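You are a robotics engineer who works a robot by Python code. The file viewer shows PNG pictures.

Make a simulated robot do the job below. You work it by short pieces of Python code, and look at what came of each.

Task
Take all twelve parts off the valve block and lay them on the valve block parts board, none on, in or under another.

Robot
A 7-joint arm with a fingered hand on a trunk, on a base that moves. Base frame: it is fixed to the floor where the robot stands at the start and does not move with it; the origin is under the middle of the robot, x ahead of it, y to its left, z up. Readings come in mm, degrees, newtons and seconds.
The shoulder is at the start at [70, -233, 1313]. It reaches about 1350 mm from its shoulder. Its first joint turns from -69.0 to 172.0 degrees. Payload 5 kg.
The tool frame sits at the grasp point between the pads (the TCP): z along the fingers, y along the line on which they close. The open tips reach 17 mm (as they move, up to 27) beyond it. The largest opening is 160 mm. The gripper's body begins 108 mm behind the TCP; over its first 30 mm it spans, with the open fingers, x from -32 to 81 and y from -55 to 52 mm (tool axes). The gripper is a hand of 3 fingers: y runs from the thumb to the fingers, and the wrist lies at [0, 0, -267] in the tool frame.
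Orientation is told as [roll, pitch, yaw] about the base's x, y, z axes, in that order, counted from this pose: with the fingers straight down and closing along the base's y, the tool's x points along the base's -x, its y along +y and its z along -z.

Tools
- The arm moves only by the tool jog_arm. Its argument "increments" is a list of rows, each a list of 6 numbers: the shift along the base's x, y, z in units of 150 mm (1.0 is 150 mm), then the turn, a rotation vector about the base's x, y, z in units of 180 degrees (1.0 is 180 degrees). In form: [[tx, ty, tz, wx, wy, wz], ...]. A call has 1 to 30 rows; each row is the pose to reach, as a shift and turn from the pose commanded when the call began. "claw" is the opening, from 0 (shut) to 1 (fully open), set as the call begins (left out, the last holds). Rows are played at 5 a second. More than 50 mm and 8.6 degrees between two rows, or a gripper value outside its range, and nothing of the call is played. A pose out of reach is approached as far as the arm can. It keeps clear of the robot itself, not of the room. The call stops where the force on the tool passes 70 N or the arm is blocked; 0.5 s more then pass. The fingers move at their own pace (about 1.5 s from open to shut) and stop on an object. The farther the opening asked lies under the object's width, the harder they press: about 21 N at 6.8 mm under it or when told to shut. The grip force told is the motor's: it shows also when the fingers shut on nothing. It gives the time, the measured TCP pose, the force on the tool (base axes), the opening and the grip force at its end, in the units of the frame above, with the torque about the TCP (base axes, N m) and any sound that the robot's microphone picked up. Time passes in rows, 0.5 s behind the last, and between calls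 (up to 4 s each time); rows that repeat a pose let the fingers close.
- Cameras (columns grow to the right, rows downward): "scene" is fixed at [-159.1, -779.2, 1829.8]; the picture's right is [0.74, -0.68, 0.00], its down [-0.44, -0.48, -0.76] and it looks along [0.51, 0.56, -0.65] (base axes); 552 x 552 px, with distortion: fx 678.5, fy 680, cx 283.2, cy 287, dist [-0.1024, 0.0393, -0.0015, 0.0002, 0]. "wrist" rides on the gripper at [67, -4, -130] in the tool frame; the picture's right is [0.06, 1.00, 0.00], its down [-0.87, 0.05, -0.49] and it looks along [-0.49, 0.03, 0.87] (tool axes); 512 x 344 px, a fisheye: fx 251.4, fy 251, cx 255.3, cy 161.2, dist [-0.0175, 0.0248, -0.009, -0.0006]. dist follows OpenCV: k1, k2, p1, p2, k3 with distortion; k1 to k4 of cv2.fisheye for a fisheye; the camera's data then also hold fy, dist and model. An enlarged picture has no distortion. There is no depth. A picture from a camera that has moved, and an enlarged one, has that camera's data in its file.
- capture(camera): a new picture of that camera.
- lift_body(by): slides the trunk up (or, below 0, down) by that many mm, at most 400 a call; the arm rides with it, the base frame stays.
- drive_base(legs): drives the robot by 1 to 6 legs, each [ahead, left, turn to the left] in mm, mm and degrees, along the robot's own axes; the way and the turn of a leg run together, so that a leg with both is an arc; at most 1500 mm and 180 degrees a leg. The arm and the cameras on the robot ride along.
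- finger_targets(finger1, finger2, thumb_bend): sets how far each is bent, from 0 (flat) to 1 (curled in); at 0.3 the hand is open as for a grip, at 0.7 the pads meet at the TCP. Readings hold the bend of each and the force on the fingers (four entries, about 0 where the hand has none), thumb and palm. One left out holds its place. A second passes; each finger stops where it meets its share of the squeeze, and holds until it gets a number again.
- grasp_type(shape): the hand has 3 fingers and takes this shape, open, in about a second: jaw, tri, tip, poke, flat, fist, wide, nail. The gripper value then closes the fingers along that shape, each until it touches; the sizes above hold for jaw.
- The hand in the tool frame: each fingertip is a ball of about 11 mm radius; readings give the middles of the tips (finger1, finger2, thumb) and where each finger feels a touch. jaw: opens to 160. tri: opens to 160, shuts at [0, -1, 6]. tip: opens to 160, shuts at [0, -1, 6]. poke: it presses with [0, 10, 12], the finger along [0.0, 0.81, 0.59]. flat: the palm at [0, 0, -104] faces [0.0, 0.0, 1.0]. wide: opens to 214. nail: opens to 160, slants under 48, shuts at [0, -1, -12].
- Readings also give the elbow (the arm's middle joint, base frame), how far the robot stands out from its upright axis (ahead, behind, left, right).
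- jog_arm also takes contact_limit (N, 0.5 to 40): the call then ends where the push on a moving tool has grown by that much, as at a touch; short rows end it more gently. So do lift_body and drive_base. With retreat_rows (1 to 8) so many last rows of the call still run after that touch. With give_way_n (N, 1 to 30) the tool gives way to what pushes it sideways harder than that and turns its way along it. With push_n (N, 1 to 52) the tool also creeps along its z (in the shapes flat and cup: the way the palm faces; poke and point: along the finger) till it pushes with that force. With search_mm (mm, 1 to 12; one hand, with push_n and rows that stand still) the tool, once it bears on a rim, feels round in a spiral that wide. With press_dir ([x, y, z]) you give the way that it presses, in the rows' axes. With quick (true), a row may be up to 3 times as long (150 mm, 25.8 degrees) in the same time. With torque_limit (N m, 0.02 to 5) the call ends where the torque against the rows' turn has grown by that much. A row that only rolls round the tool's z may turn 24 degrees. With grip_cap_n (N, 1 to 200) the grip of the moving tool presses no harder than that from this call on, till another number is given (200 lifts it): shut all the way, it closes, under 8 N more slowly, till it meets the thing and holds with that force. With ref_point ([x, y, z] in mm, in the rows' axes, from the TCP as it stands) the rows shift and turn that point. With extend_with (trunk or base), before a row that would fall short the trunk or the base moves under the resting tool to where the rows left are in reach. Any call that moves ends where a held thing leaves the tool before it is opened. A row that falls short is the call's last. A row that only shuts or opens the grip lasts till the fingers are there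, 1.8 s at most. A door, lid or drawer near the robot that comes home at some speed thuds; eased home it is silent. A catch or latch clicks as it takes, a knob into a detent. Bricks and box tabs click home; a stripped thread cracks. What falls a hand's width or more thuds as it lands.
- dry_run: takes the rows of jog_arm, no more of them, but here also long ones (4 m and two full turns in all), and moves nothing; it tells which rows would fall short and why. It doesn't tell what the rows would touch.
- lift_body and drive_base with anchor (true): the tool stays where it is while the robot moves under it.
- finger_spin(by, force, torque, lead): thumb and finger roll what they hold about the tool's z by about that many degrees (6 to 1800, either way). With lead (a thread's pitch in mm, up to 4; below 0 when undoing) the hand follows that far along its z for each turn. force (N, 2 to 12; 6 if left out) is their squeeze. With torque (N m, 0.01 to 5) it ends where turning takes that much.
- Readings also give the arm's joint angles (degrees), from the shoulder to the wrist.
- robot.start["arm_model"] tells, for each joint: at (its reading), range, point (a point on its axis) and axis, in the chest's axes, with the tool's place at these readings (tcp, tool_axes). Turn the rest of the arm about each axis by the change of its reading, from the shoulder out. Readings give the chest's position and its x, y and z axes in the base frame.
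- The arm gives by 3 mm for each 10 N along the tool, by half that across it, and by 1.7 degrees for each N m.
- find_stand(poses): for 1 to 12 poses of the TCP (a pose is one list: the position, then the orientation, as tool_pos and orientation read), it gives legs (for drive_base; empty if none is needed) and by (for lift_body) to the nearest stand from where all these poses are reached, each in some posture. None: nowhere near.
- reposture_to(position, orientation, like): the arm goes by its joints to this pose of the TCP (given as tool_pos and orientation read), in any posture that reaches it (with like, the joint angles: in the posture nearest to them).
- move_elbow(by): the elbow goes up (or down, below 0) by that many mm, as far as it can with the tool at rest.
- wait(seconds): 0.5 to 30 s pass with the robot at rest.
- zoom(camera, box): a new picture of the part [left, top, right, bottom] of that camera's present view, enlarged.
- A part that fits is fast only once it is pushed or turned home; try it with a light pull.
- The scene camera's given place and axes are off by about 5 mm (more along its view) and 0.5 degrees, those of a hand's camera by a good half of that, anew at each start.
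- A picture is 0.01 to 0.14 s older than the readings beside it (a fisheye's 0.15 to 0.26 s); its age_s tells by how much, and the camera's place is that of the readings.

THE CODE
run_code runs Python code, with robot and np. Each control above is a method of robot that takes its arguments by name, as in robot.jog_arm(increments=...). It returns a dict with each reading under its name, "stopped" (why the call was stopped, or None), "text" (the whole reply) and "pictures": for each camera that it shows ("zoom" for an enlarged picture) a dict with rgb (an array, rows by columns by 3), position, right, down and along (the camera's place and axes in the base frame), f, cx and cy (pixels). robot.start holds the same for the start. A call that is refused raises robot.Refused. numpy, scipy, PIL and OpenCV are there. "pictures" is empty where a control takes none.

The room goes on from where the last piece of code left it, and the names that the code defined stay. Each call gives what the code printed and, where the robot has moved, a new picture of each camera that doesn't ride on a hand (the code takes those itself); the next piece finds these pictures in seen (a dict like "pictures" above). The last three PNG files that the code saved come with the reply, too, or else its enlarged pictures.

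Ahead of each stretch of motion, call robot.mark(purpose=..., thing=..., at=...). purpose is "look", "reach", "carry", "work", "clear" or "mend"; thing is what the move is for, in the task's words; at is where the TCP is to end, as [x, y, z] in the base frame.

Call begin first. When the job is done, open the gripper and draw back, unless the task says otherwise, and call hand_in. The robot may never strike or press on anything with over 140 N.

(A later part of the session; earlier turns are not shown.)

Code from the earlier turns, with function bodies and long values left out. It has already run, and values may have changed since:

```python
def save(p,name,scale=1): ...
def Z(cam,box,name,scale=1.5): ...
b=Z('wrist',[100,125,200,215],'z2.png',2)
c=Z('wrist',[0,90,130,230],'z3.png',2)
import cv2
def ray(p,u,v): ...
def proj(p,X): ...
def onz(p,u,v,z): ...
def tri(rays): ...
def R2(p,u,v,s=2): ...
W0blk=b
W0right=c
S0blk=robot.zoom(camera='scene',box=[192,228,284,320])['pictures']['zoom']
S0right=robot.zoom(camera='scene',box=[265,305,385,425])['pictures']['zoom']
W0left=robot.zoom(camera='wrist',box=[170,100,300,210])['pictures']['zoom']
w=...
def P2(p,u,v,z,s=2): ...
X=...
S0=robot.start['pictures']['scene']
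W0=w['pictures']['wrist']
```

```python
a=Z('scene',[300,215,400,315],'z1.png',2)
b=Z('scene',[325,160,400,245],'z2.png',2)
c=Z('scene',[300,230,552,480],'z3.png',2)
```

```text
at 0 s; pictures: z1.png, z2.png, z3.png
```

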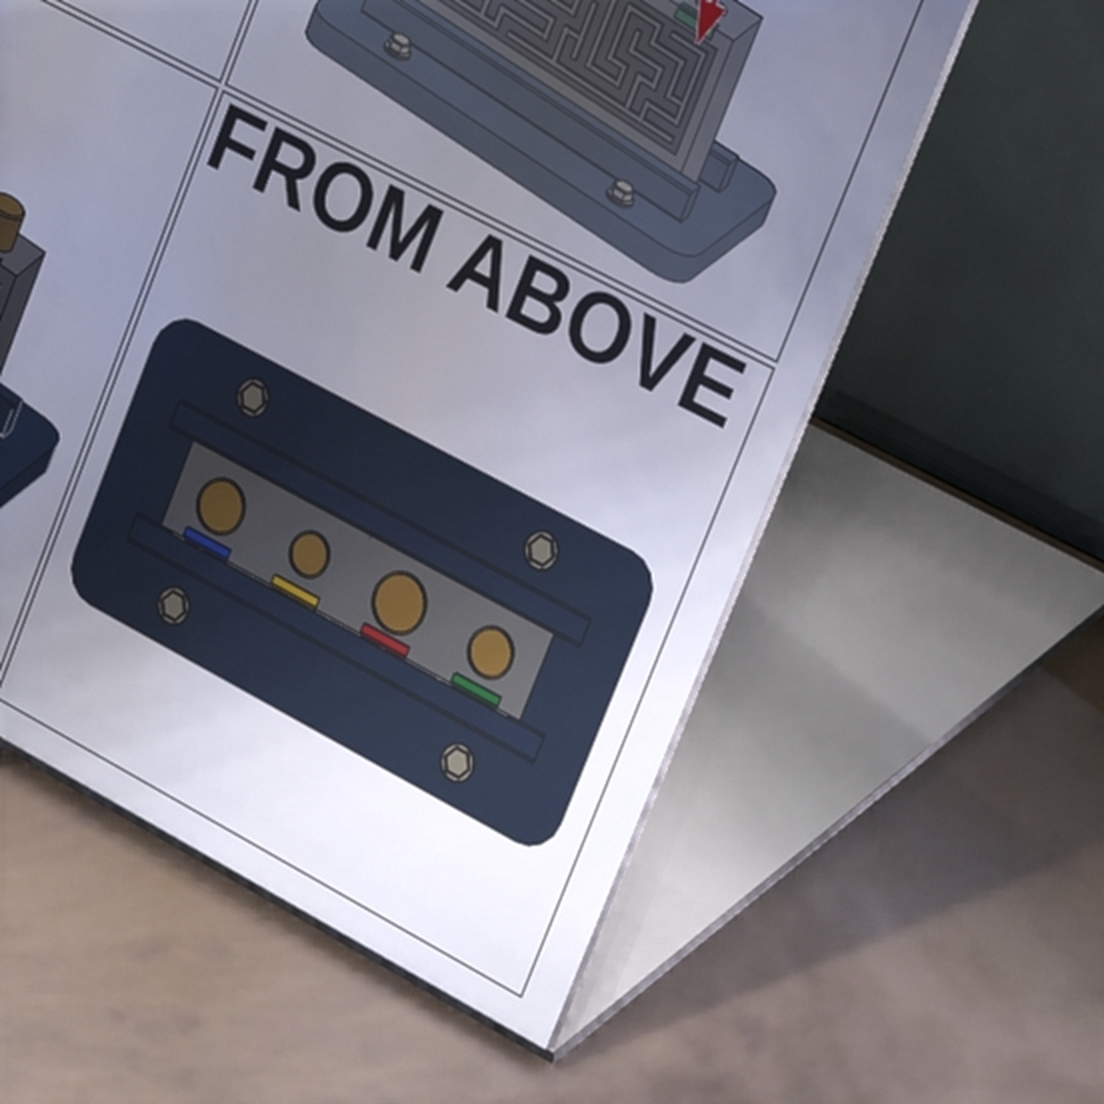

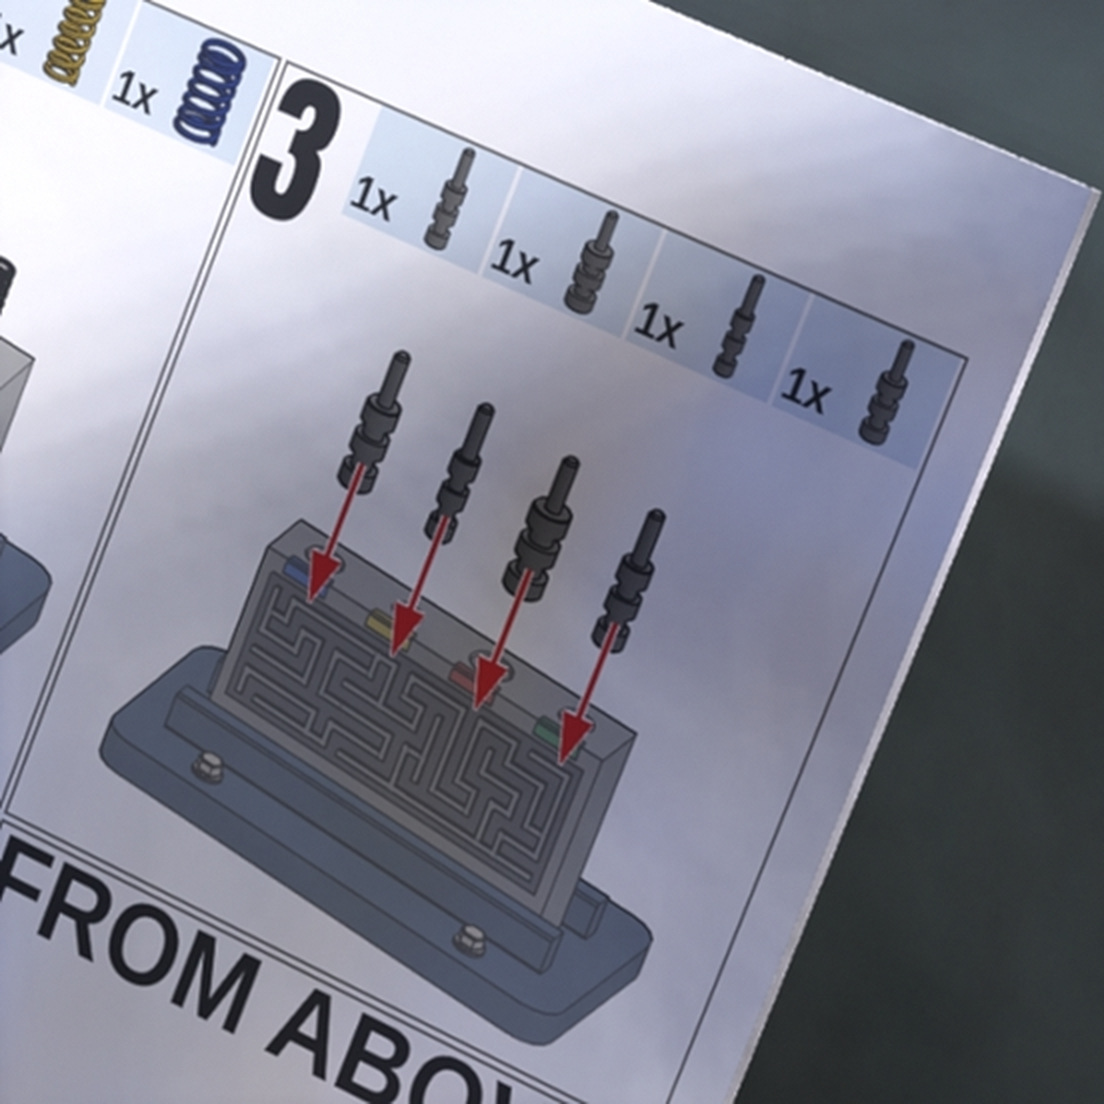

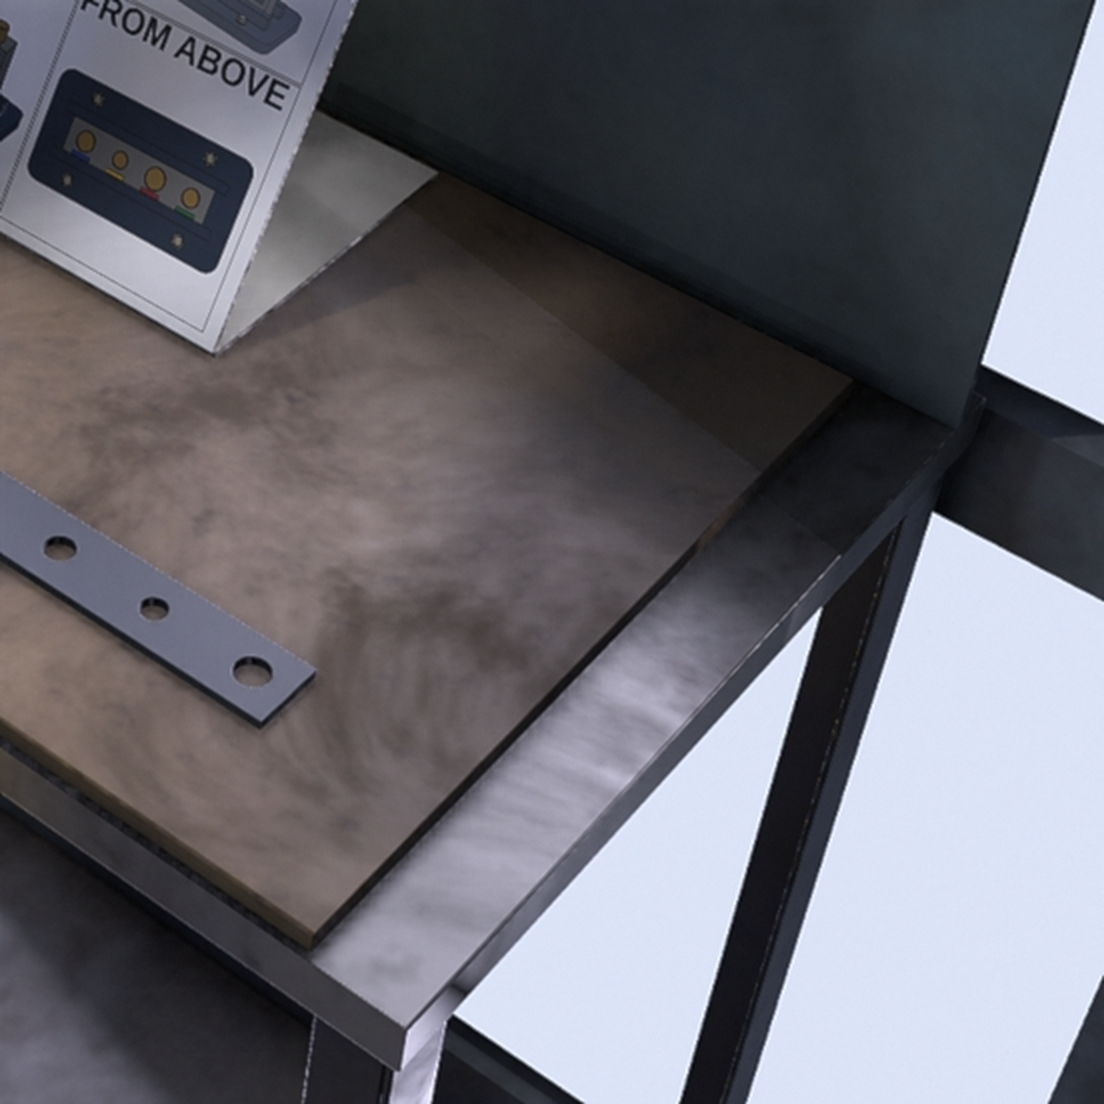

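```python
from scipy.spatial.transform import Rotation as Rot
R0=np.diag([-1.,1,-1])
def Rof(o): return Rot.from_euler('xyz',o,degrees=True).as_matrix()@R0
cmd={'p':np.array(robot.start['tool_pos'],float),'o':np.array([0.,0,0])}
def row(p,o):
    dR=Rot.from_matrix(Rof(o)@Rof(cmd['o']).T).as_rotvec()
    return list((np.array(p,float)-cmd['p'])/150)+list(dR/np.pi)
for yaw in (95,-85):
  for p in [(510,166,1060),(510,166,970),(522,34,970),(519,-252,880),(432,280,920),(418,445,920),(517,453,890)]:
    r=robot.dry_run(increments=[row((450,250,1100),(0,0,yaw/2)),row(p,(0,0,yaw))])
    print(yaw,p,r['text'].replace('\n',' | ')[:400])
print(robot.find_stand(poses=[[510,166,1060,0,0,95],[519,-252,880,0,0,95],[418,445,920,0,0,95],[517,453,890,0,0,95],[418,445,1020,0,0,95]])['text'])
```

```text
95 (510, 166, 1060) every row is in reach | fingertips at the last pose, as now bent (base frame): [[420.0, 143.0, 1054.0], [418.0, 173.0, 1054.0], [600.0, 174.0, 1056.0]]
95 (510, 166, 970) every row is in reach | fingertips at the last pose, as now bent (base frame): [[420.0, 143.0, 964.0], [418.0, 173.0, 964.0], [600.0, 174.0, 966.0]]
95 (522, 34, 970) every row is in reach | fingertips at the last pose, as now bent (base frame): [[432.0, 11.0, 964.0], [430.0, 41.0, 964.0], [612.0, 42.0, 966.0]]
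95 (519, -252, 880) every row is in reach | fingertips at the last pose, as now bent (base frame): [[429.0, -275.0, 874.0], [427.0, -245.0, 874.0], [609.0, -244.0, 876.0]]
95 (432, 280, 920) every row is in reach | fingertips at the last pose, as now bent (base frame): [[342.0, 257.0, 914.0], [340.0, 287.0, 914.0], [522.0, 288.0, 916.0]]
95 (418, 445, 920) would fall short: row 2 (row 2: joint 2, 5 at its end (1 is at the shoulder); short by 24.0 mm and 4.0 degrees; the last pose is in reach with the trunk moved by -250.0 mm; with extend_with the robot looks for a place from which the rows are in reach) | fingertips at the last pose, as now bent (base frame): [[328.0, 422.0, 914.0], [326.0, 452.0, 914.0], [508.0, 453.0, 916.0]]
95 (517, 453, 890) would fall short: row 2 (row 2: joint 2, 5 at its end (1 is at the shoulder); short by 7.0 mm and 1.0 degrees; the last pose is in reach with the trunk moved by -150.0 mm; with extend_with the robot looks for a place from which the rows are in reach) | fingertips at the last pose, as now bent (base frame): [[427.0, 430.0, 884.0], [425.0, 460.0, 884.0], [607.0, 461.0, 886.0]]
-85 (510, 166, 1060) would fall short: row 2 (row 2: joint 5, 7 at its end (1 is at the shoulder); short by 81.0 mm and 32.0 degrees; another posture of the arm reaches the last pose; with extend_with the robot looks for a place from which the rows are in reach) | fingertips at the last pose, as now bent (base frame): [[597.0, 189.0, 1054.0], [599.0, 159.0, 1054.0], [417.0, 158.0, 1056.0]]
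-85 (510, 166, 970) would fall short: row 2 (row 2: joint 5, 7 at its end (1 is at the shoulder); short by 122.0 mm and 32.0 degrees; another posture of the arm reaches the last pose; with extend_with the robot looks for a place from which the rows are in reach) | fingertips at the last pose, as now bent (base frame): [[597.0, 189.0, 964.0], [599.0, 159.0, 964.0], [417.0, 158.0, 966.0]]
-85 (522, 34, 970) would fall short: row 2 (row 2: joint 5, 7 at its end (1 is at the shoulder); short by 194.0 mm and 31.0 degrees; another posture of the arm reaches the last pose; with extend_with the robot looks for a place from which the rows are in reach) | fingertips at the last pose, as now bent (base frame): [[609.0, 57.0, 964.0], [611.0, 27.0, 964.0], [429.0, 26.0, 966.0]]
-85 (519, -252, 880) would fall short: row 2 (row 2: joint 5, 7 at its end (1 is at the shoulder); short by 391.0 mm and 30.0 degrees; another posture of the arm reaches the last pose; with extend_with the robot looks for a place from which the rows are in reach) | fingertips at the last pose, as now bent (base frame): [[606.0, -229.0, 874.0], [608.0, -259.0, 874.0], [426.0, -260.0, 876.0]]
-85 (432, 280, 920) would fall short: row 2 (row 2: joint 5, 7 at its end (1 is at the shoulder); short by 146.0 mm and 35.0 degrees; another posture of the arm reaches the last pose; with extend_with the robot looks for a place from which the rows are in reach) | fingertips at the last pose, as now bent (base frame): [[519.0, 303.0, 914.0], [521.0, 273.0, 914.0], [339.0, 272.0, 916.0]]
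-85 (418, 445, 920) would fall short: row 2 (row 2: joint 5, 7 at its end (1 is at the shoulder); short by 208.0 mm and 33.0 degrees; the last pose is in reach with the trunk moved by -200.0 mm; with extend_with the robot looks for a place from which the rows are in reach) | fingertips at the last pose, as now bent (base frame): [[505.0, 468.0, 914.0], [507.0, 438.0, 914.0], [325.0, 437.0, 916.0]]
-85 (517, 453, 890) would fall short: row 2 (row 2: joint 5, 7 at its end (1 is at the shoulder); short by 199.0 mm and 28.0 degrees; the last pose is in reach with the trunk moved by -150.0 mm; with extend_with the robot looks for a place from which the rows are in reach) | fingertips at the last pose, as now bent (base frame): [[604.0, 476.0, 884.0], [606.0, 446.0, 884.0], [424.0, 445.0, 886.0]]
legs: [[0.0, 75.0, 0.0]]
by: 0.0
at 0 s; pictures: scene
```

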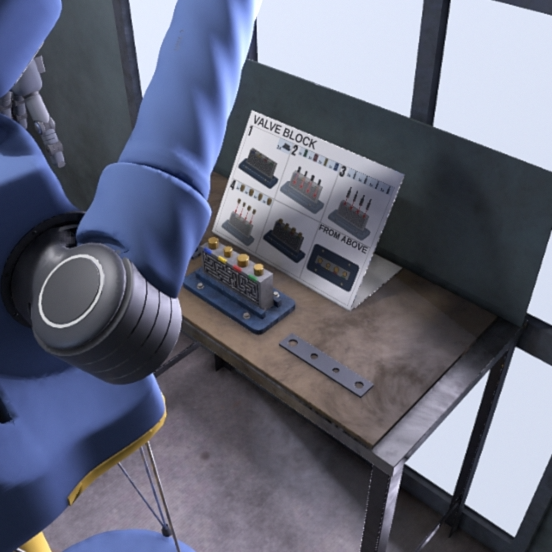

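```python
W0=robot.capture(camera='wrist')['pictures']['wrist']
for n,q,z in [('bucket',(745,200),0),('bucket rim',(752,225),280),('leg',(572,122),0),('cart',(875,258),0),('cart2',(910,55),0),('base',(465,10),200),('base',(350,85),200),('tbl',(686,208),845),('tbl',(12,262),845)]:
    print(n,P2(W0,*q,z))
for sh in (150,200,250):
  for p in [(510,166,1060),(522,34,1080),(522,34,970),(519,-252,880),(519,-252,1000),(432,280,920),(418,445,920),(418,445,1060),(517,453,890)]:
    r=robot.dry_run(increments=[row((450,250-sh,1100),(0,0,50)),row(np.array(p)-[0,sh,0],(0,0,95))])
    print(sh,p,r['text'].split('\n')[0][:200])
```

```text
bucket [ 502.1 1100.2    0. ]
bucket rim [499.  985.8 280. ]
leg [344.  561.5   0. ]
cart [ 622.1 1684.8    0. ]
cart2 [ -86.7 1633.2    0. ]
base [ 82.4 285.2 200. ]
base [253.7  30.6 200. ]
tbl [334.6 585.1 845. ]
tbl [ 423.8 -392.1  845. ]
150 (510, 166, 1060) every row is in reach
150 (522, 34, 1080) every row is in reach
150 (522, 34, 970) every row is in reach
150 (519, -252, 880) every row is in reach
150 (519, -252, 1000) every row is in reach
150 (432, 280, 920) every row is in reach
150 (418, 445, 920) every row is in reach
150 (418, 445, 1060) every row is in reach
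150 (517, 453, 890) every row is in reach
200 (510, 166, 1060) every row is in reach
200 (522, 34, 1080) every row is in reach
200 (522, 34, 970) every row is in reach
200 (519, -252, 880) every row is in reach
200 (519, -252, 1000) every row is in reach
200 (432, 280, 920) every row is in reach
200 (418, 445, 920) every row is in reach
200 (418, 445, 1060) every row is in reach
200 (517, 453, 890) every row is in reach
250 (510, 166, 1060) every row is in reach
250 (522, 34, 1080) every row is in reach
250 (522, 34, 970) every row is in reach
250 (519, -252, 880) every row is in reach
250 (519, -252, 1000) every row is in reach
250 (432, 280, 920) every row is in reach
250 (418, 445, 920) every row is in reach
250 (418, 445, 1060) every row is in reach
250 (517, 453, 890) every row is in reach
at 0 s; pictures: scene
```

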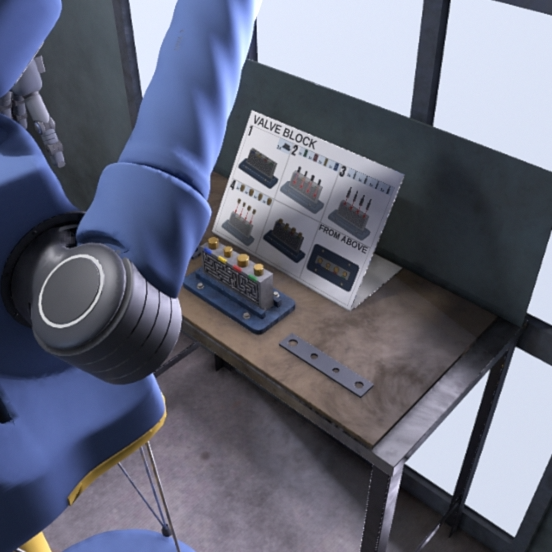

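```python
last=robot.start
LOG=[]
def show(r):
    print('t',r['time_s'],'pos',r['tool_pos'],'ori',r['orientation'],'F',r['wrist_force'],'T',r['wrist_torque'],'open',r['opening'],'grip',r['grip_force'],'stopped',r['stopped'])
    print('  tips',r.get('fingertips'),'ff',r.get('finger forces'),'J',r.get('joint angles'))
    known={'stopped','text','time_s','tool_pos','orientation','wrist_force','wrist_torque','opening','grip_force','shape','bend','finger forces','fingertips','joint angles','elbow','trunk travel left (down, up)','robot x, y, heading','stands out','chest position','chest axes','pictures'}
    for l in r['text'].split('\n'):
        if l.split(':')[0] not in known: print('  >',l)
def do(fn,**kw):
    global last
    r=fn(**kw); last=r; LOG.append(r); show(r); return r
def cur(): return np.array(last['tool_pos'],float),np.array(last['orientation'],float)
def path_rows(wps,o=None,vmax=40,amax=14,wmax=7.5,blend=25,vend=None):
    p0,o0=cur()
    o=o0 if o is None else np.array(o,float)
    pts=[p0]+[np.array(w,float) for w in wps]
    dense=[pts[0]]
    for i in range(1,len(pts)):
        if i<len(pts)-1:
            a=pts[i]-pts[i-1]; b=pts[i+1]-pts[i]
            la,lb=np.linalg.norm(a),np.linalg.norm(b)
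            r=min(blend,la*(0.5 if i>1 else 0.9),lb*(0.5 if i<len(pts)-2 else 0.9))
            A=pts[i]-a/max(la,1e-6)*r; B=pts[i]+b/max(lb,1e-6)*r
            for t in np.linspace(0,1,12): dense.append((1-t)**2*A+2*t*(1-t)*pts[i]+t*t*B)
        else: dense.append(pts[i])
    dense=np.array(dense); s=np.r_[0,np.cumsum(np.linalg.norm(np.diff(dense,axis=0),axis=1)+1e-9)]
    L=s[-1]; rv=Rot.from_matrix(Rof(o)@Rof(o0).T).as_rotvec(); ang=np.degrees(np.linalg.norm(rv))
    for n in range(1,31):
        k=np.arange(n); 
        best=None
        vm=min(vmax,wmax*L/ang) if ang>1e-3 and L>1 else vmax
        prof=np.minimum(np.minimum((k+1)*amax*vm/vmax,(n-k)*amax*vm/vmax),vm)
        if prof.sum()>=L and (ang/n<=wmax): break
    f=np.cumsum(prof)/prof.sum()
    rows=[]
    for x in f:
        p=np.array([np.interp(x*L,s,dense[:,j]) for j in range(3)])
        rows.append([float(v) for v in list((p-p0)/150)+list(rv*x/np.pi)])
    return rows
def go(wps,o=None,vmax=40,amax=14,blend=25,hold=0,**kw):
    rows=path_rows(wps,o,vmax,amax,blend=blend)
    rows+= [rows[-1]]*hold
    return do(robot.jog_arm,increments=rows,**kw)
def WZ(box,name=None,s=2):
    z=robot.zoom(camera='wrist',box=box)['pictures']['zoom']; z['tcp']=cur()
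    if name: save(z,name,s)
    return z
def SZ(box,name=None,s=2):
    z=robot.zoom(camera='scene',box=box)['pictures']['zoom']
    if name: save(z,name,s)
    return z
def WC(name='w.png'):
    z=robot.capture(camera='wrist')['pictures']['wrist']; z['tcp']=cur()
    if name: save(z,name,2)
    return z
for z in (W0,W0blk,W0left,W0right): z['tcp']=cur()
robot.mark(purpose='reach',thing='blue plug on the valve block',at=[510,166,1040])
do(robot.drive_base,legs=[[-10,200,0]],anchor=True)
do(robot.grasp_type,shape='tri')
Sleft=SZ([130,170,250,290],'z1.png')
```

```text
t 4.7 pos [276.0, 394.7, 1210.2] ori [0.0, 0.1, -0.3] F [0.2, -0.8, -0.5] T [-0.04, 0.04, 0.0] open 160.0 grip 0.0 stopped None
  tips [[15.4, 90.4, 6.6], [-15.5, 90.1, 5.7], [0.1, -92.5, 4.7]] ff [0.0, 0.1, 0.0, 0.0, 0.0, 0.1] J [117.1, -6.0, -69.0, 130.9, -84.1, 31.4, 143.6]
t 5.6 pos [276.1, 394.9, 1210.1] ori [0.0, 0.1, -0.3] F [-0.2, 0.4, 0.3] T [0.03, -0.03, 0.07] open 160.0 grip 0.1 stopped None
  tips [[15.4, 90.4, 6.6], [-15.5, 90.1, 5.7], [0.1, -92.5, 4.7]] ff [0.0, 0.0, 0.0, 0.0, 0.1, 0.0] J [117.1, -6.0, -69.1, 130.9, -84.1, 31.4, 143.6]
at 6 s; pictures: scene, z1.png
```

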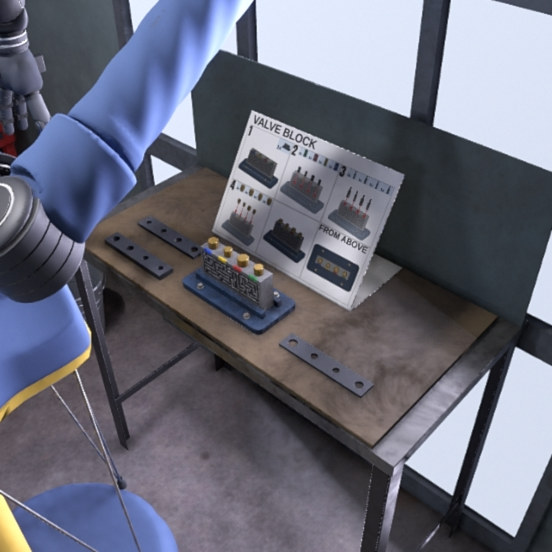

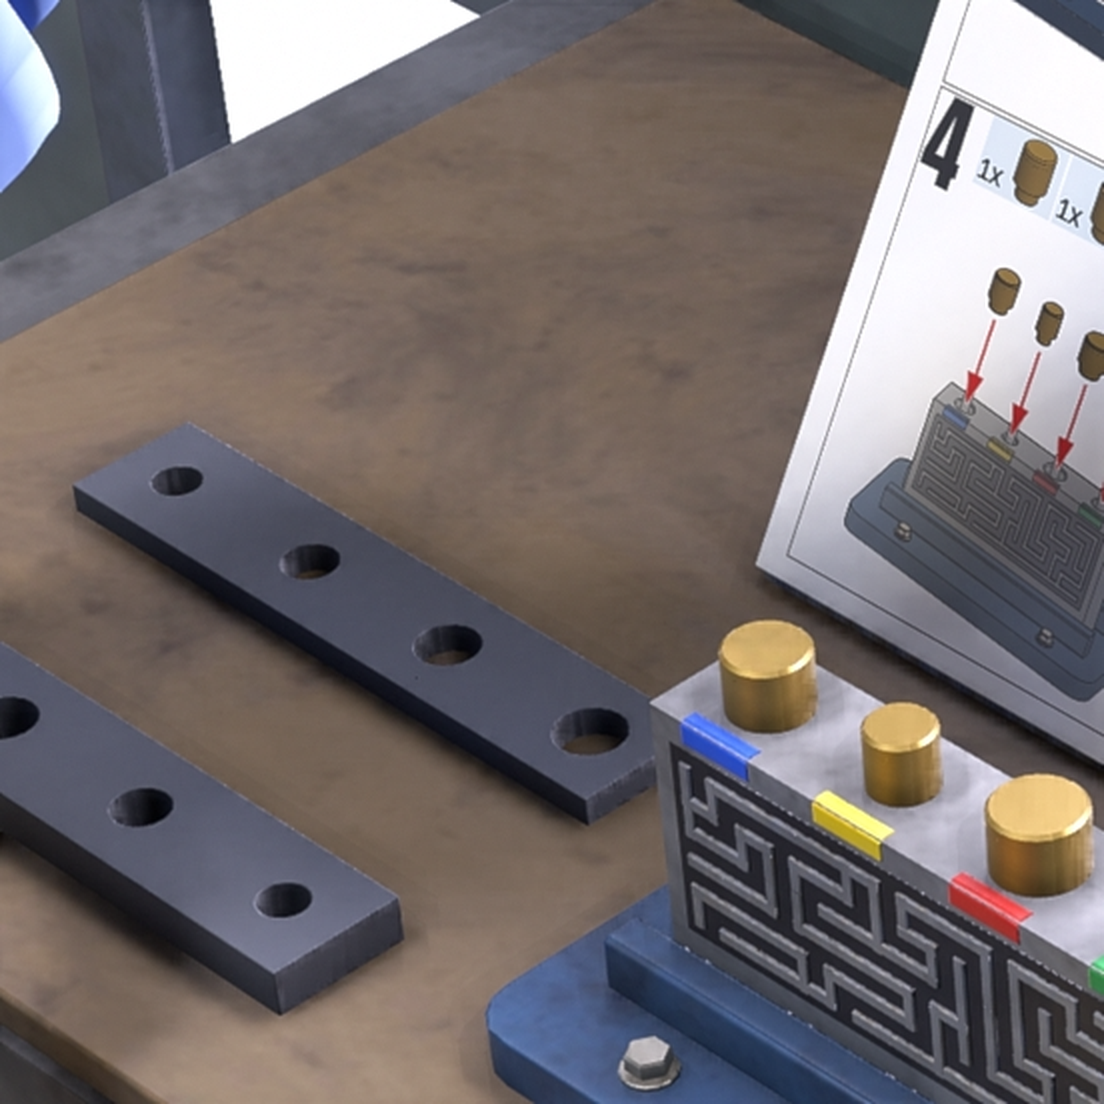

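```python
Sleft2=SZ([98,195,210,307],'z1.png')
go([(508,165,1045)],o=(0,0,95),claw=0.33)
W1=WC('w.png')
W1z=WZ([176,80,336,240],'z2.png')
```

```text
t 9.6 pos [507.2, 165.3, 1047.0] ori [-0.3, -0.3, 95.2] F [0.1, -0.5, -0.4] T [0.01, 0.03, 0.05] open 53.7 grip 0.0 stopped None
  tips [[14.3, 36.8, 6.2], [-14.7, 36.7, 5.1], [0.0, -37.8, 5.9]] ff [0.0, 0.0, 0.0, 0.0, 0.0, 0.0] J [116.3, 25.6, -106.0, 134.3, -70.5, 13.6, 12.3]
  > joints allow a turn about the tool's z of: [160.0, -180.0]
at 10 s; pictures: scene, z1.png, w.png, z2.png
```

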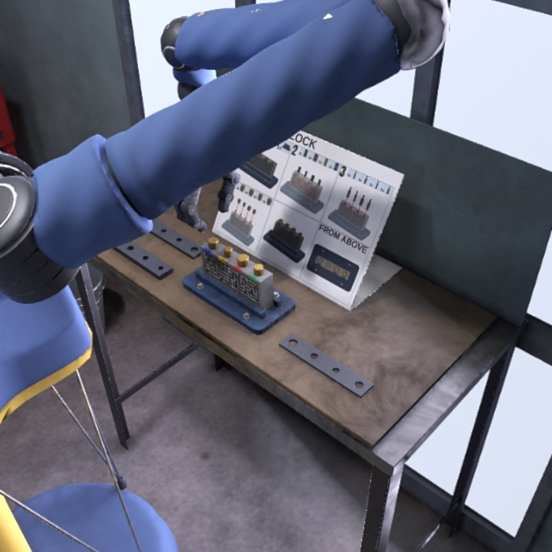

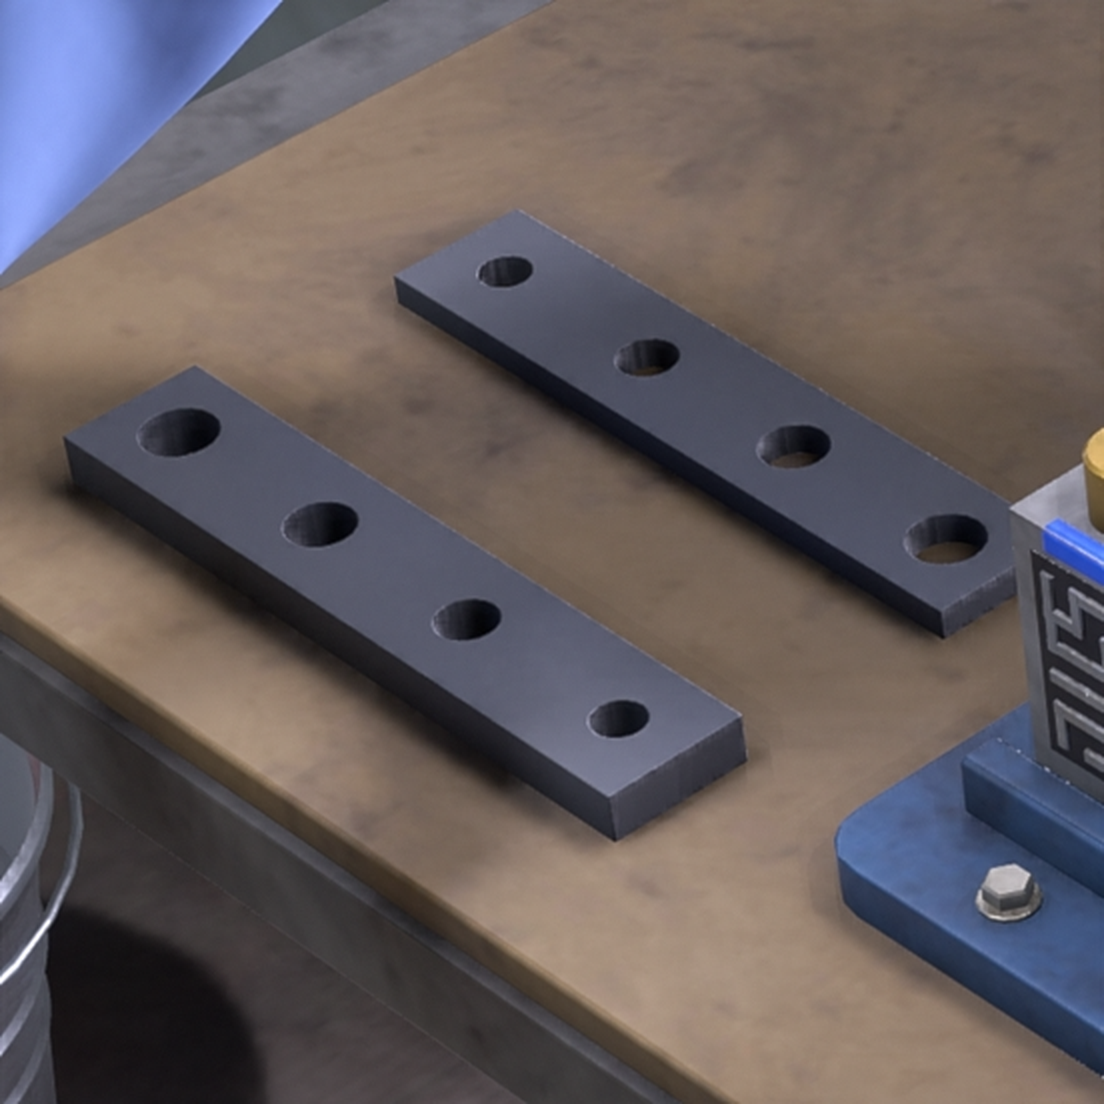

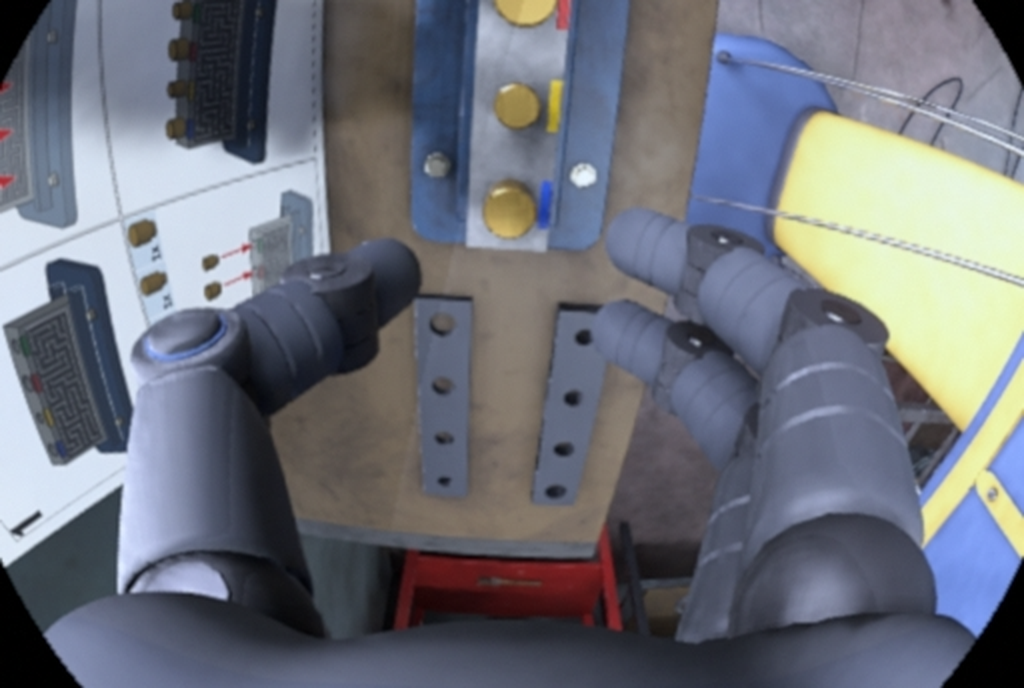

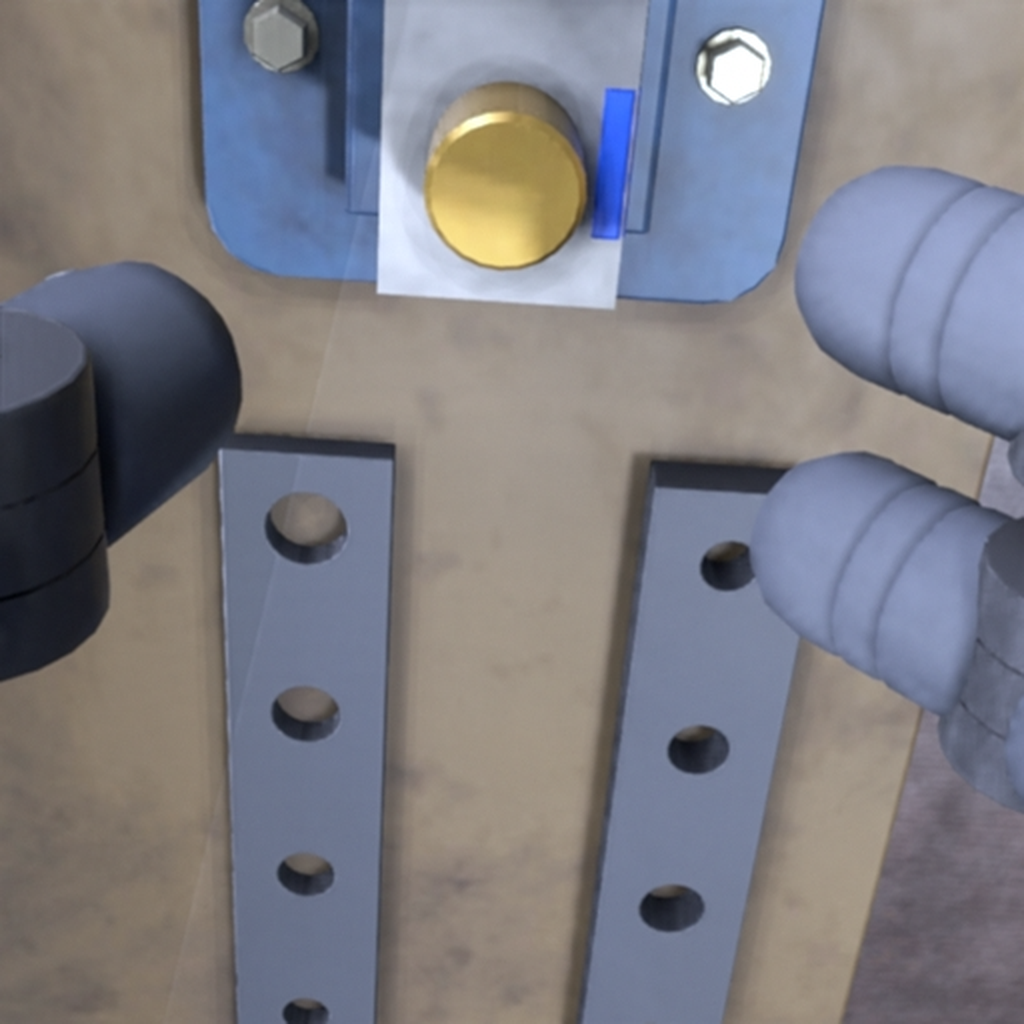

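```python
W1a=WZ([196,0,326,130],'z1.png')
W1b=WZ([196,140,316,260],'z2.png')
W1c=WZ([150,90,360,210],'z3.png')
print(W1c['rgb'].shape)
```

```text
(512, 512, 3)
at 10 s; pictures: z1.png, z2.png, z3.png
```

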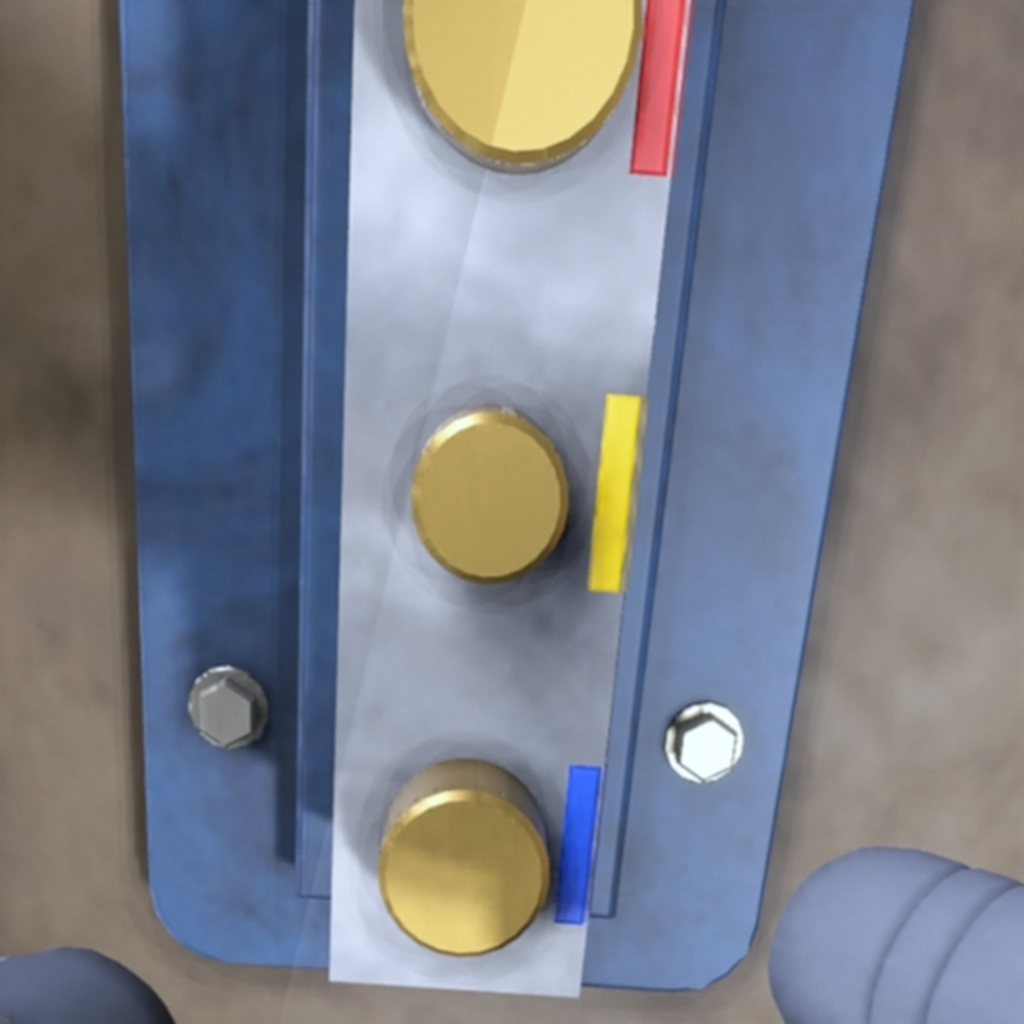

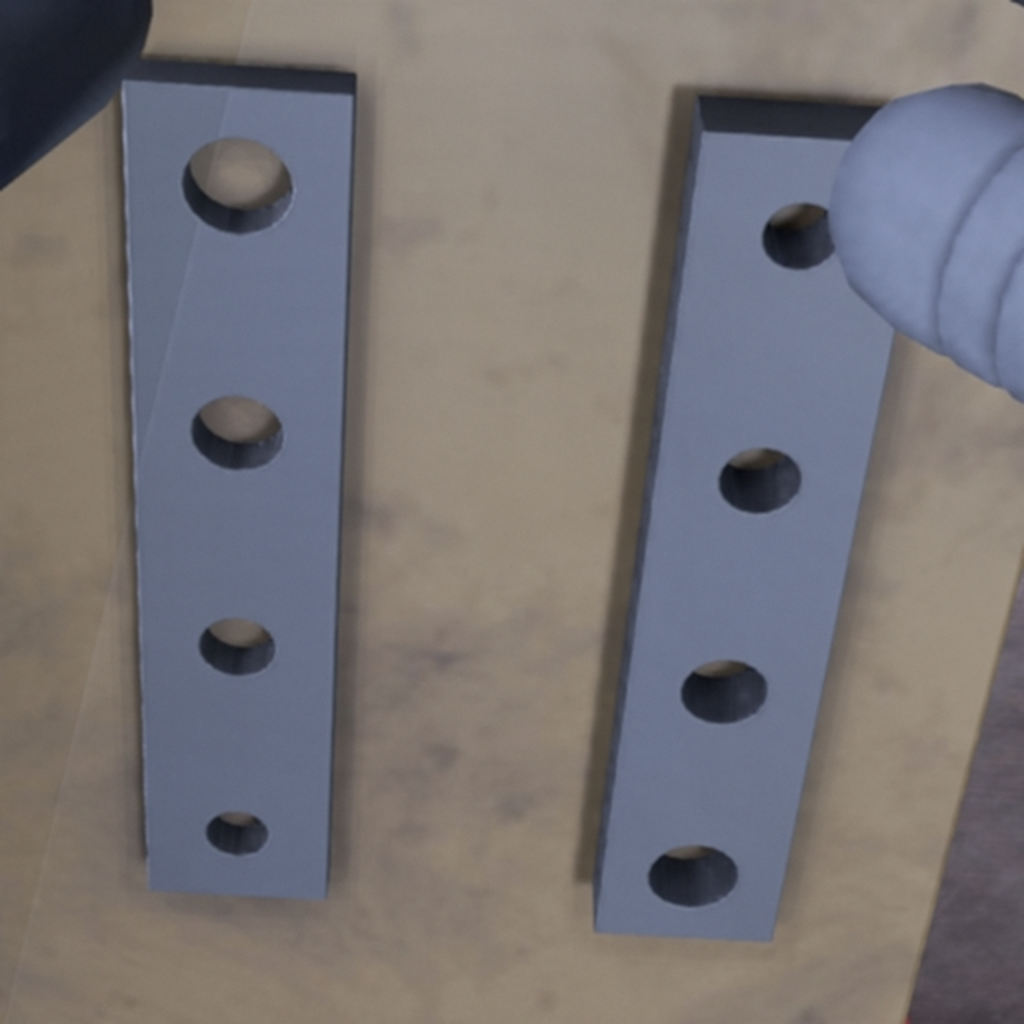

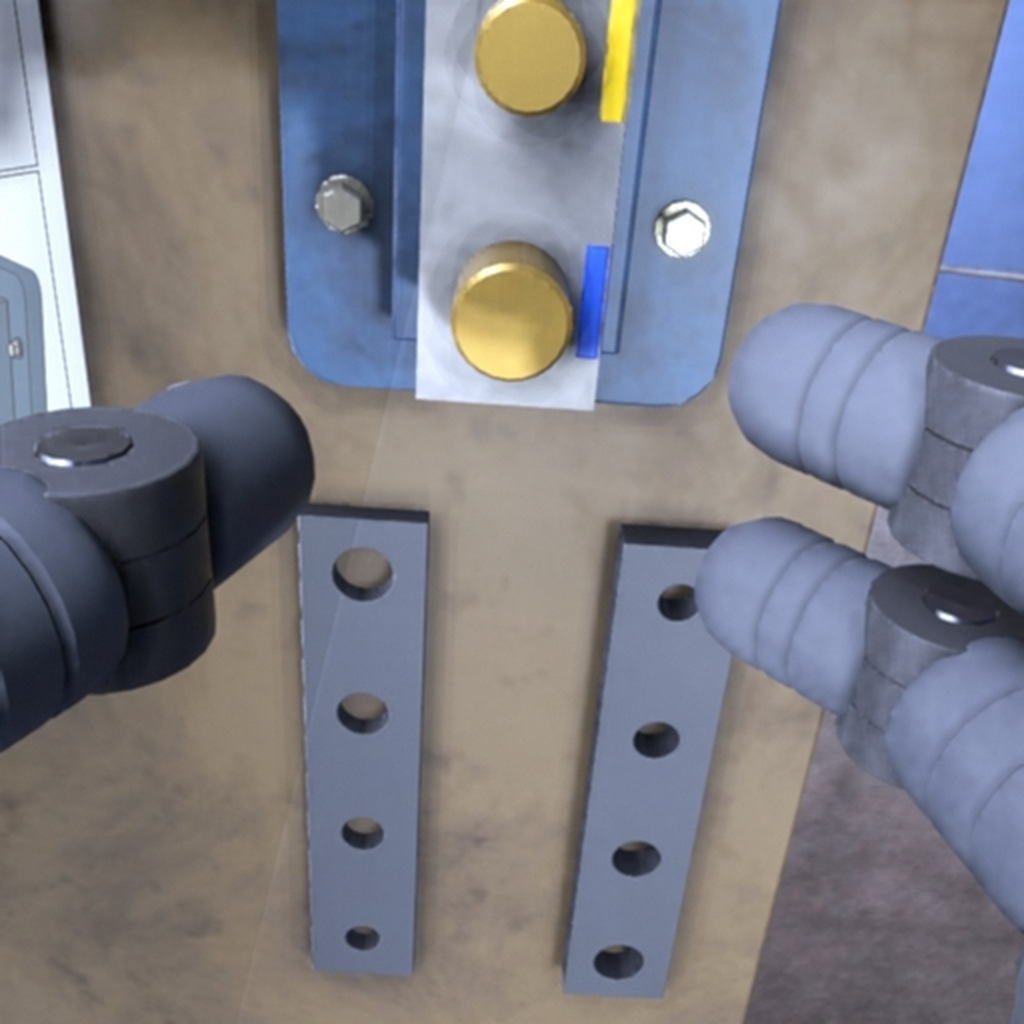

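```python
from scipy.optimize import least_squares
OBS=[]  # (picture, kind, viewid, name, u, v, sigma) in 2x picture coords
def ob(p,kind,vid,d,sg=2.0):
    for n,(u,v) in d.items(): OBS.append((p,kind,vid,n,(u+.5)/2-.5,(v+.5)/2-.5,sg/2))
ob(S0blk,'s','s',dict(Pb=(254,146),Py=(430,250),Pr=(611,354),Pg=(799,465),c1=(102,218),c3=(821,651),c4=(970,549),b1=(100,677)))
ob(S0right,'s','s',dict(R0=(254,344),R1=(447,467),R2=(650,597),R3=(861,732)))
ob(Sleft2,'s','s',dict(F0=(618,719),F1=(466,619),F2=(320,524),F3=(179,432),B0=(946,538),B1=(793,446),B2=(647,358),B3=(505,271),f1=(742,715),f2=(196,366),f3=(64,438),k1=(943,609),k2=(395,277),k3=(519,209)))
ob(W0blk,'w',0,dict(Pb=(391,716),c1=(499,604),c2=(538,730),b1=(537,339)))
ob(W0right,'w',0,dict(R0=(697,498),R1=(609,501),R2=(521,502),R3=(433,504)))
ob(W0left,'w',0,dict(F0=(219,413),F1=(421,409),F2=(623,406),F3=(826,402),B0=(271,707),B1=(453,705),B2=(636,702),B3=(819,699),f1=(158,480),f2=(897,466),f3=(902,333),k1=(198,654),k2=(888,641),k3=(885,752)))
ob(W1a,'w',1,dict(Pb=(463,873),Py=(490,496),c1=(579,996),c2=(330,980),b1=(704,745)))
ob(W1b,'w',1,dict(F0=(801,236),F1=(760,480),F2=(724,691),F3=(693,876),B0=(238,185),B1=(237,432),B2=(237,646),B3=(237,833),f1=(703,131),f2=(596,933),f3=(773,940),k1=(355,95),k2=(327,898),k3=(149,890)))
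# fingertips, seen as balls: (picture, tool-frame centre, u, v)
TIPS=[(W1c,(14.3,36.8,6.2),800,374),(W1c,(-14.7,36.7,5.1),760,583),(W1c,(0,-37.8,5.9),245,452)]
def corr(p,c,e=None):
    q=dict(p); M=np.array([p['right'],p['down'],p['along']]).T
    M2=M@Rot.from_rotvec(np.radians(c[3:6])).as_matrix(); pos=p['position']+M@c[:3]
    if e is not None:
        E=Rot.from_rotvec(np.radians(e[3:6])).as_matrix(); t=p['tcp'][0]
        M2=E@M2; pos=t+E@(pos-t)+e[:3]
    q['position']=pos; q['right'],q['down'],q['along']=M2.T
    return q
def bundle(verbose=True):
    global CW,CS,PT,EV
    names=sorted({o[3] for o in OBS}); vids=sorted({o[2] for o in OBS if o[1]=='w'})
    X0=[]
    for n in names:
        rs=[ray(o[0],o[4],o[5]) for o in OBS if o[3]==n]
        X0.append(tri(rs)[0] if len(rs)>1 else onz(*[(o[0],o[4],o[5]) for o in OBS if o[3]==n][0],965))
    nv=len(vids)
    def unpack(x): return x[:6],x[6:12],dict(zip(vids,x[12:12+6*nv].reshape(-1,6))),dict(zip(names,x[12+6*nv:].reshape(-1,3)))
    def res(x):
        cw,cs,ev,P=unpack(x); r=[]; cache={}
        for p,k,vid,n,u,v,sg in OBS:
            if id(p) not in cache: cache[id(p)]=corr(p,cw,ev[vid]) if k=='w' else corr(p,cs)
            r+=list((proj(cache[id(p)],P[n])-[u,v])/sg)
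        for p,t,u,v in TIPS:
            X=p['tcp'][0]+Rof(p['tcp'][1])@np.array(t)
            r+=list((proj(corr(p,cw),X)-[u/2-.25,v/2-.25])/4)
        r+=list(cw/[2.5,2.5,3,.3,.3,.3])+list(cs/[5,5,8,.5,.5,.5])
        for e in ev.values(): r+=list(e/[.4,.4,.4,.1,.1,.1])
        for g in (['F0','F1','F2','F3','f1','f2','f3'],['B0','B1','B2','B3','k1','k2','k3'],['R0','R1','R2','R3'],['Pb','Py','Pr','Pg'],['c1','c2','c3','c4']):
            for n in g[1:]: r.append((P[n][2]-P[g[0]][2])/0.1)
        for g in (['F0','F1','F2','F3'],['B0','B1','B2','B3'],['R0','R1','R2','R3'],['Pb','Py','Pr','Pg']):
            for i in (1,2): r+=list((P[g[i-1]]+P[g[i+1]]-2*P[g[i]])[:2]/0.2)
        return np.array(r)
    s=least_squares(res,np.r_[np.zeros(12+6*nv),np.ravel(X0)])
    CW,CS,EV,PT=unpack(s.x)
    cov=np.linalg.inv(s.jac.T@s.jac); sd=np.sqrt(np.diag(cov))
    if verbose:
        with np.printoptions(precision=2):
            print('rms',np.sqrt(np.mean(s.fun**2)),'CW',CW,'CS',CS); print(EV)
            r=s.fun
            for i,o in enumerate(OBS):
                if np.hypot(r[2*i],r[2*i+1])>2.2: print('big',o[2],o[3],r[2*i:2*i+2])
            print('tips',r[2*len(OBS):2*len(OBS)+2*len(TIPS)])
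        for i,n in enumerate(names): print(n,PT[n],sd[12+6*nv+3*i:15+6*nv+3*i])
bundle()
```

```text
rms 0.42288948283356814 CW [-0.67  5.36 -0.48 -0.45 -0.29 -0.18] CS [-0.8  -0.66  2.14  0.15 -0.    0.35]
{0: array([ 0.02, -0.06,  0.2 , -0.05, -0.06, -0.05]), 1: array([-0.02,  0.05, -0.2 , -0.03,  0.01,  0.05])}
tips [ 0.42  1.15  0.72 -0.63 -0.93 -0.09]
B0 [538.4 285.7 875.5] [0.7 0.7 2.1]
B1 [533.8 340.4 875.5] [0.6 0.7 2.1]
B2 [529.1 395.2 875.5] [0.7 0.8 2.1]
B3 [524.5 450.  875.5] [0.8 0.9 2.1]
F0 [438.7 277.2 880.4] [0.7 0.7 1.9]
F1 [434.  332.  880.4] [0.7 0.7 1.9]
F2 [429.4 386.7 880.4] [0.7 0.7 1.9]
F3 [424.8 441.5 880.4] [0.8 0.8 1.9]
Pb [508.8 163.7 983. ] [0.6 0.8 1.8]
Pg [519.6  31.7 983. ] [1.  1.1 1.8]
Pr [516.   75.7 983. ] [0.8 0.9 1.8]
Py [512.4 119.7 983. ] [0.7 0.8 1.8]
R0 [499.9 -88.7 871.4] [1.3 1.4 2.4]
R1 [ 504.6 -143.6  871.4] [1.4 1.5 2.4]
R2 [ 509.3 -198.5  871.4] [1.5 1.6 2.4]
R3 [ 513.9 -253.4  871.4] [1.7 1.8 2.4]
b1 [465.  164.  886.2] [0.8 0.8 1.9]
c1 [489.  184.2 966.5] [0.6 0.7 1.8]
c2 [524.7 187.4 966.5] [0.7 0.8 1.8]
c3 [503.2   8.2 966.5] [1.1 1.2 1.8]
c4 [538.9  11.1 966.5] [1.1 1.2 1.8]
f1 [460.2 259.1 880.4] [0.7 0.7 1.9]
f2 [442.7 462.8 880.5] [0.8 0.9 1.9]
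f3 [403.2 459.1 880.4] [0.8 0.9 1.9]
k1 [520.4 264.4 875.5] [0.7 0.7 2.1]
k2 [502.8 467.6 875.5] [0.8 1.  2.1]
k3 [542.6 471.3 875.5] [0.9 1.  2.1]
at 10 s; pictures: none, as the robot has not moved
```

```python
S1=SZ([165,165,257,257],'z1.png'); S1['tcp']=cur()
for t in last['fingertips']:
    X=cur()[0]+Rof(cur()[1])@np.array(t); print(X,proj(corr(S1,CS),X)*2)
```

```text
[ 471.9  147.8 1040.5] [441.  755.5]
[ 469.3  176.6 1041.8] [324. 683.]
[ 544.9  168.8 1041.3] [701.  532.7]
at 10 s; pictures: z1.png
```

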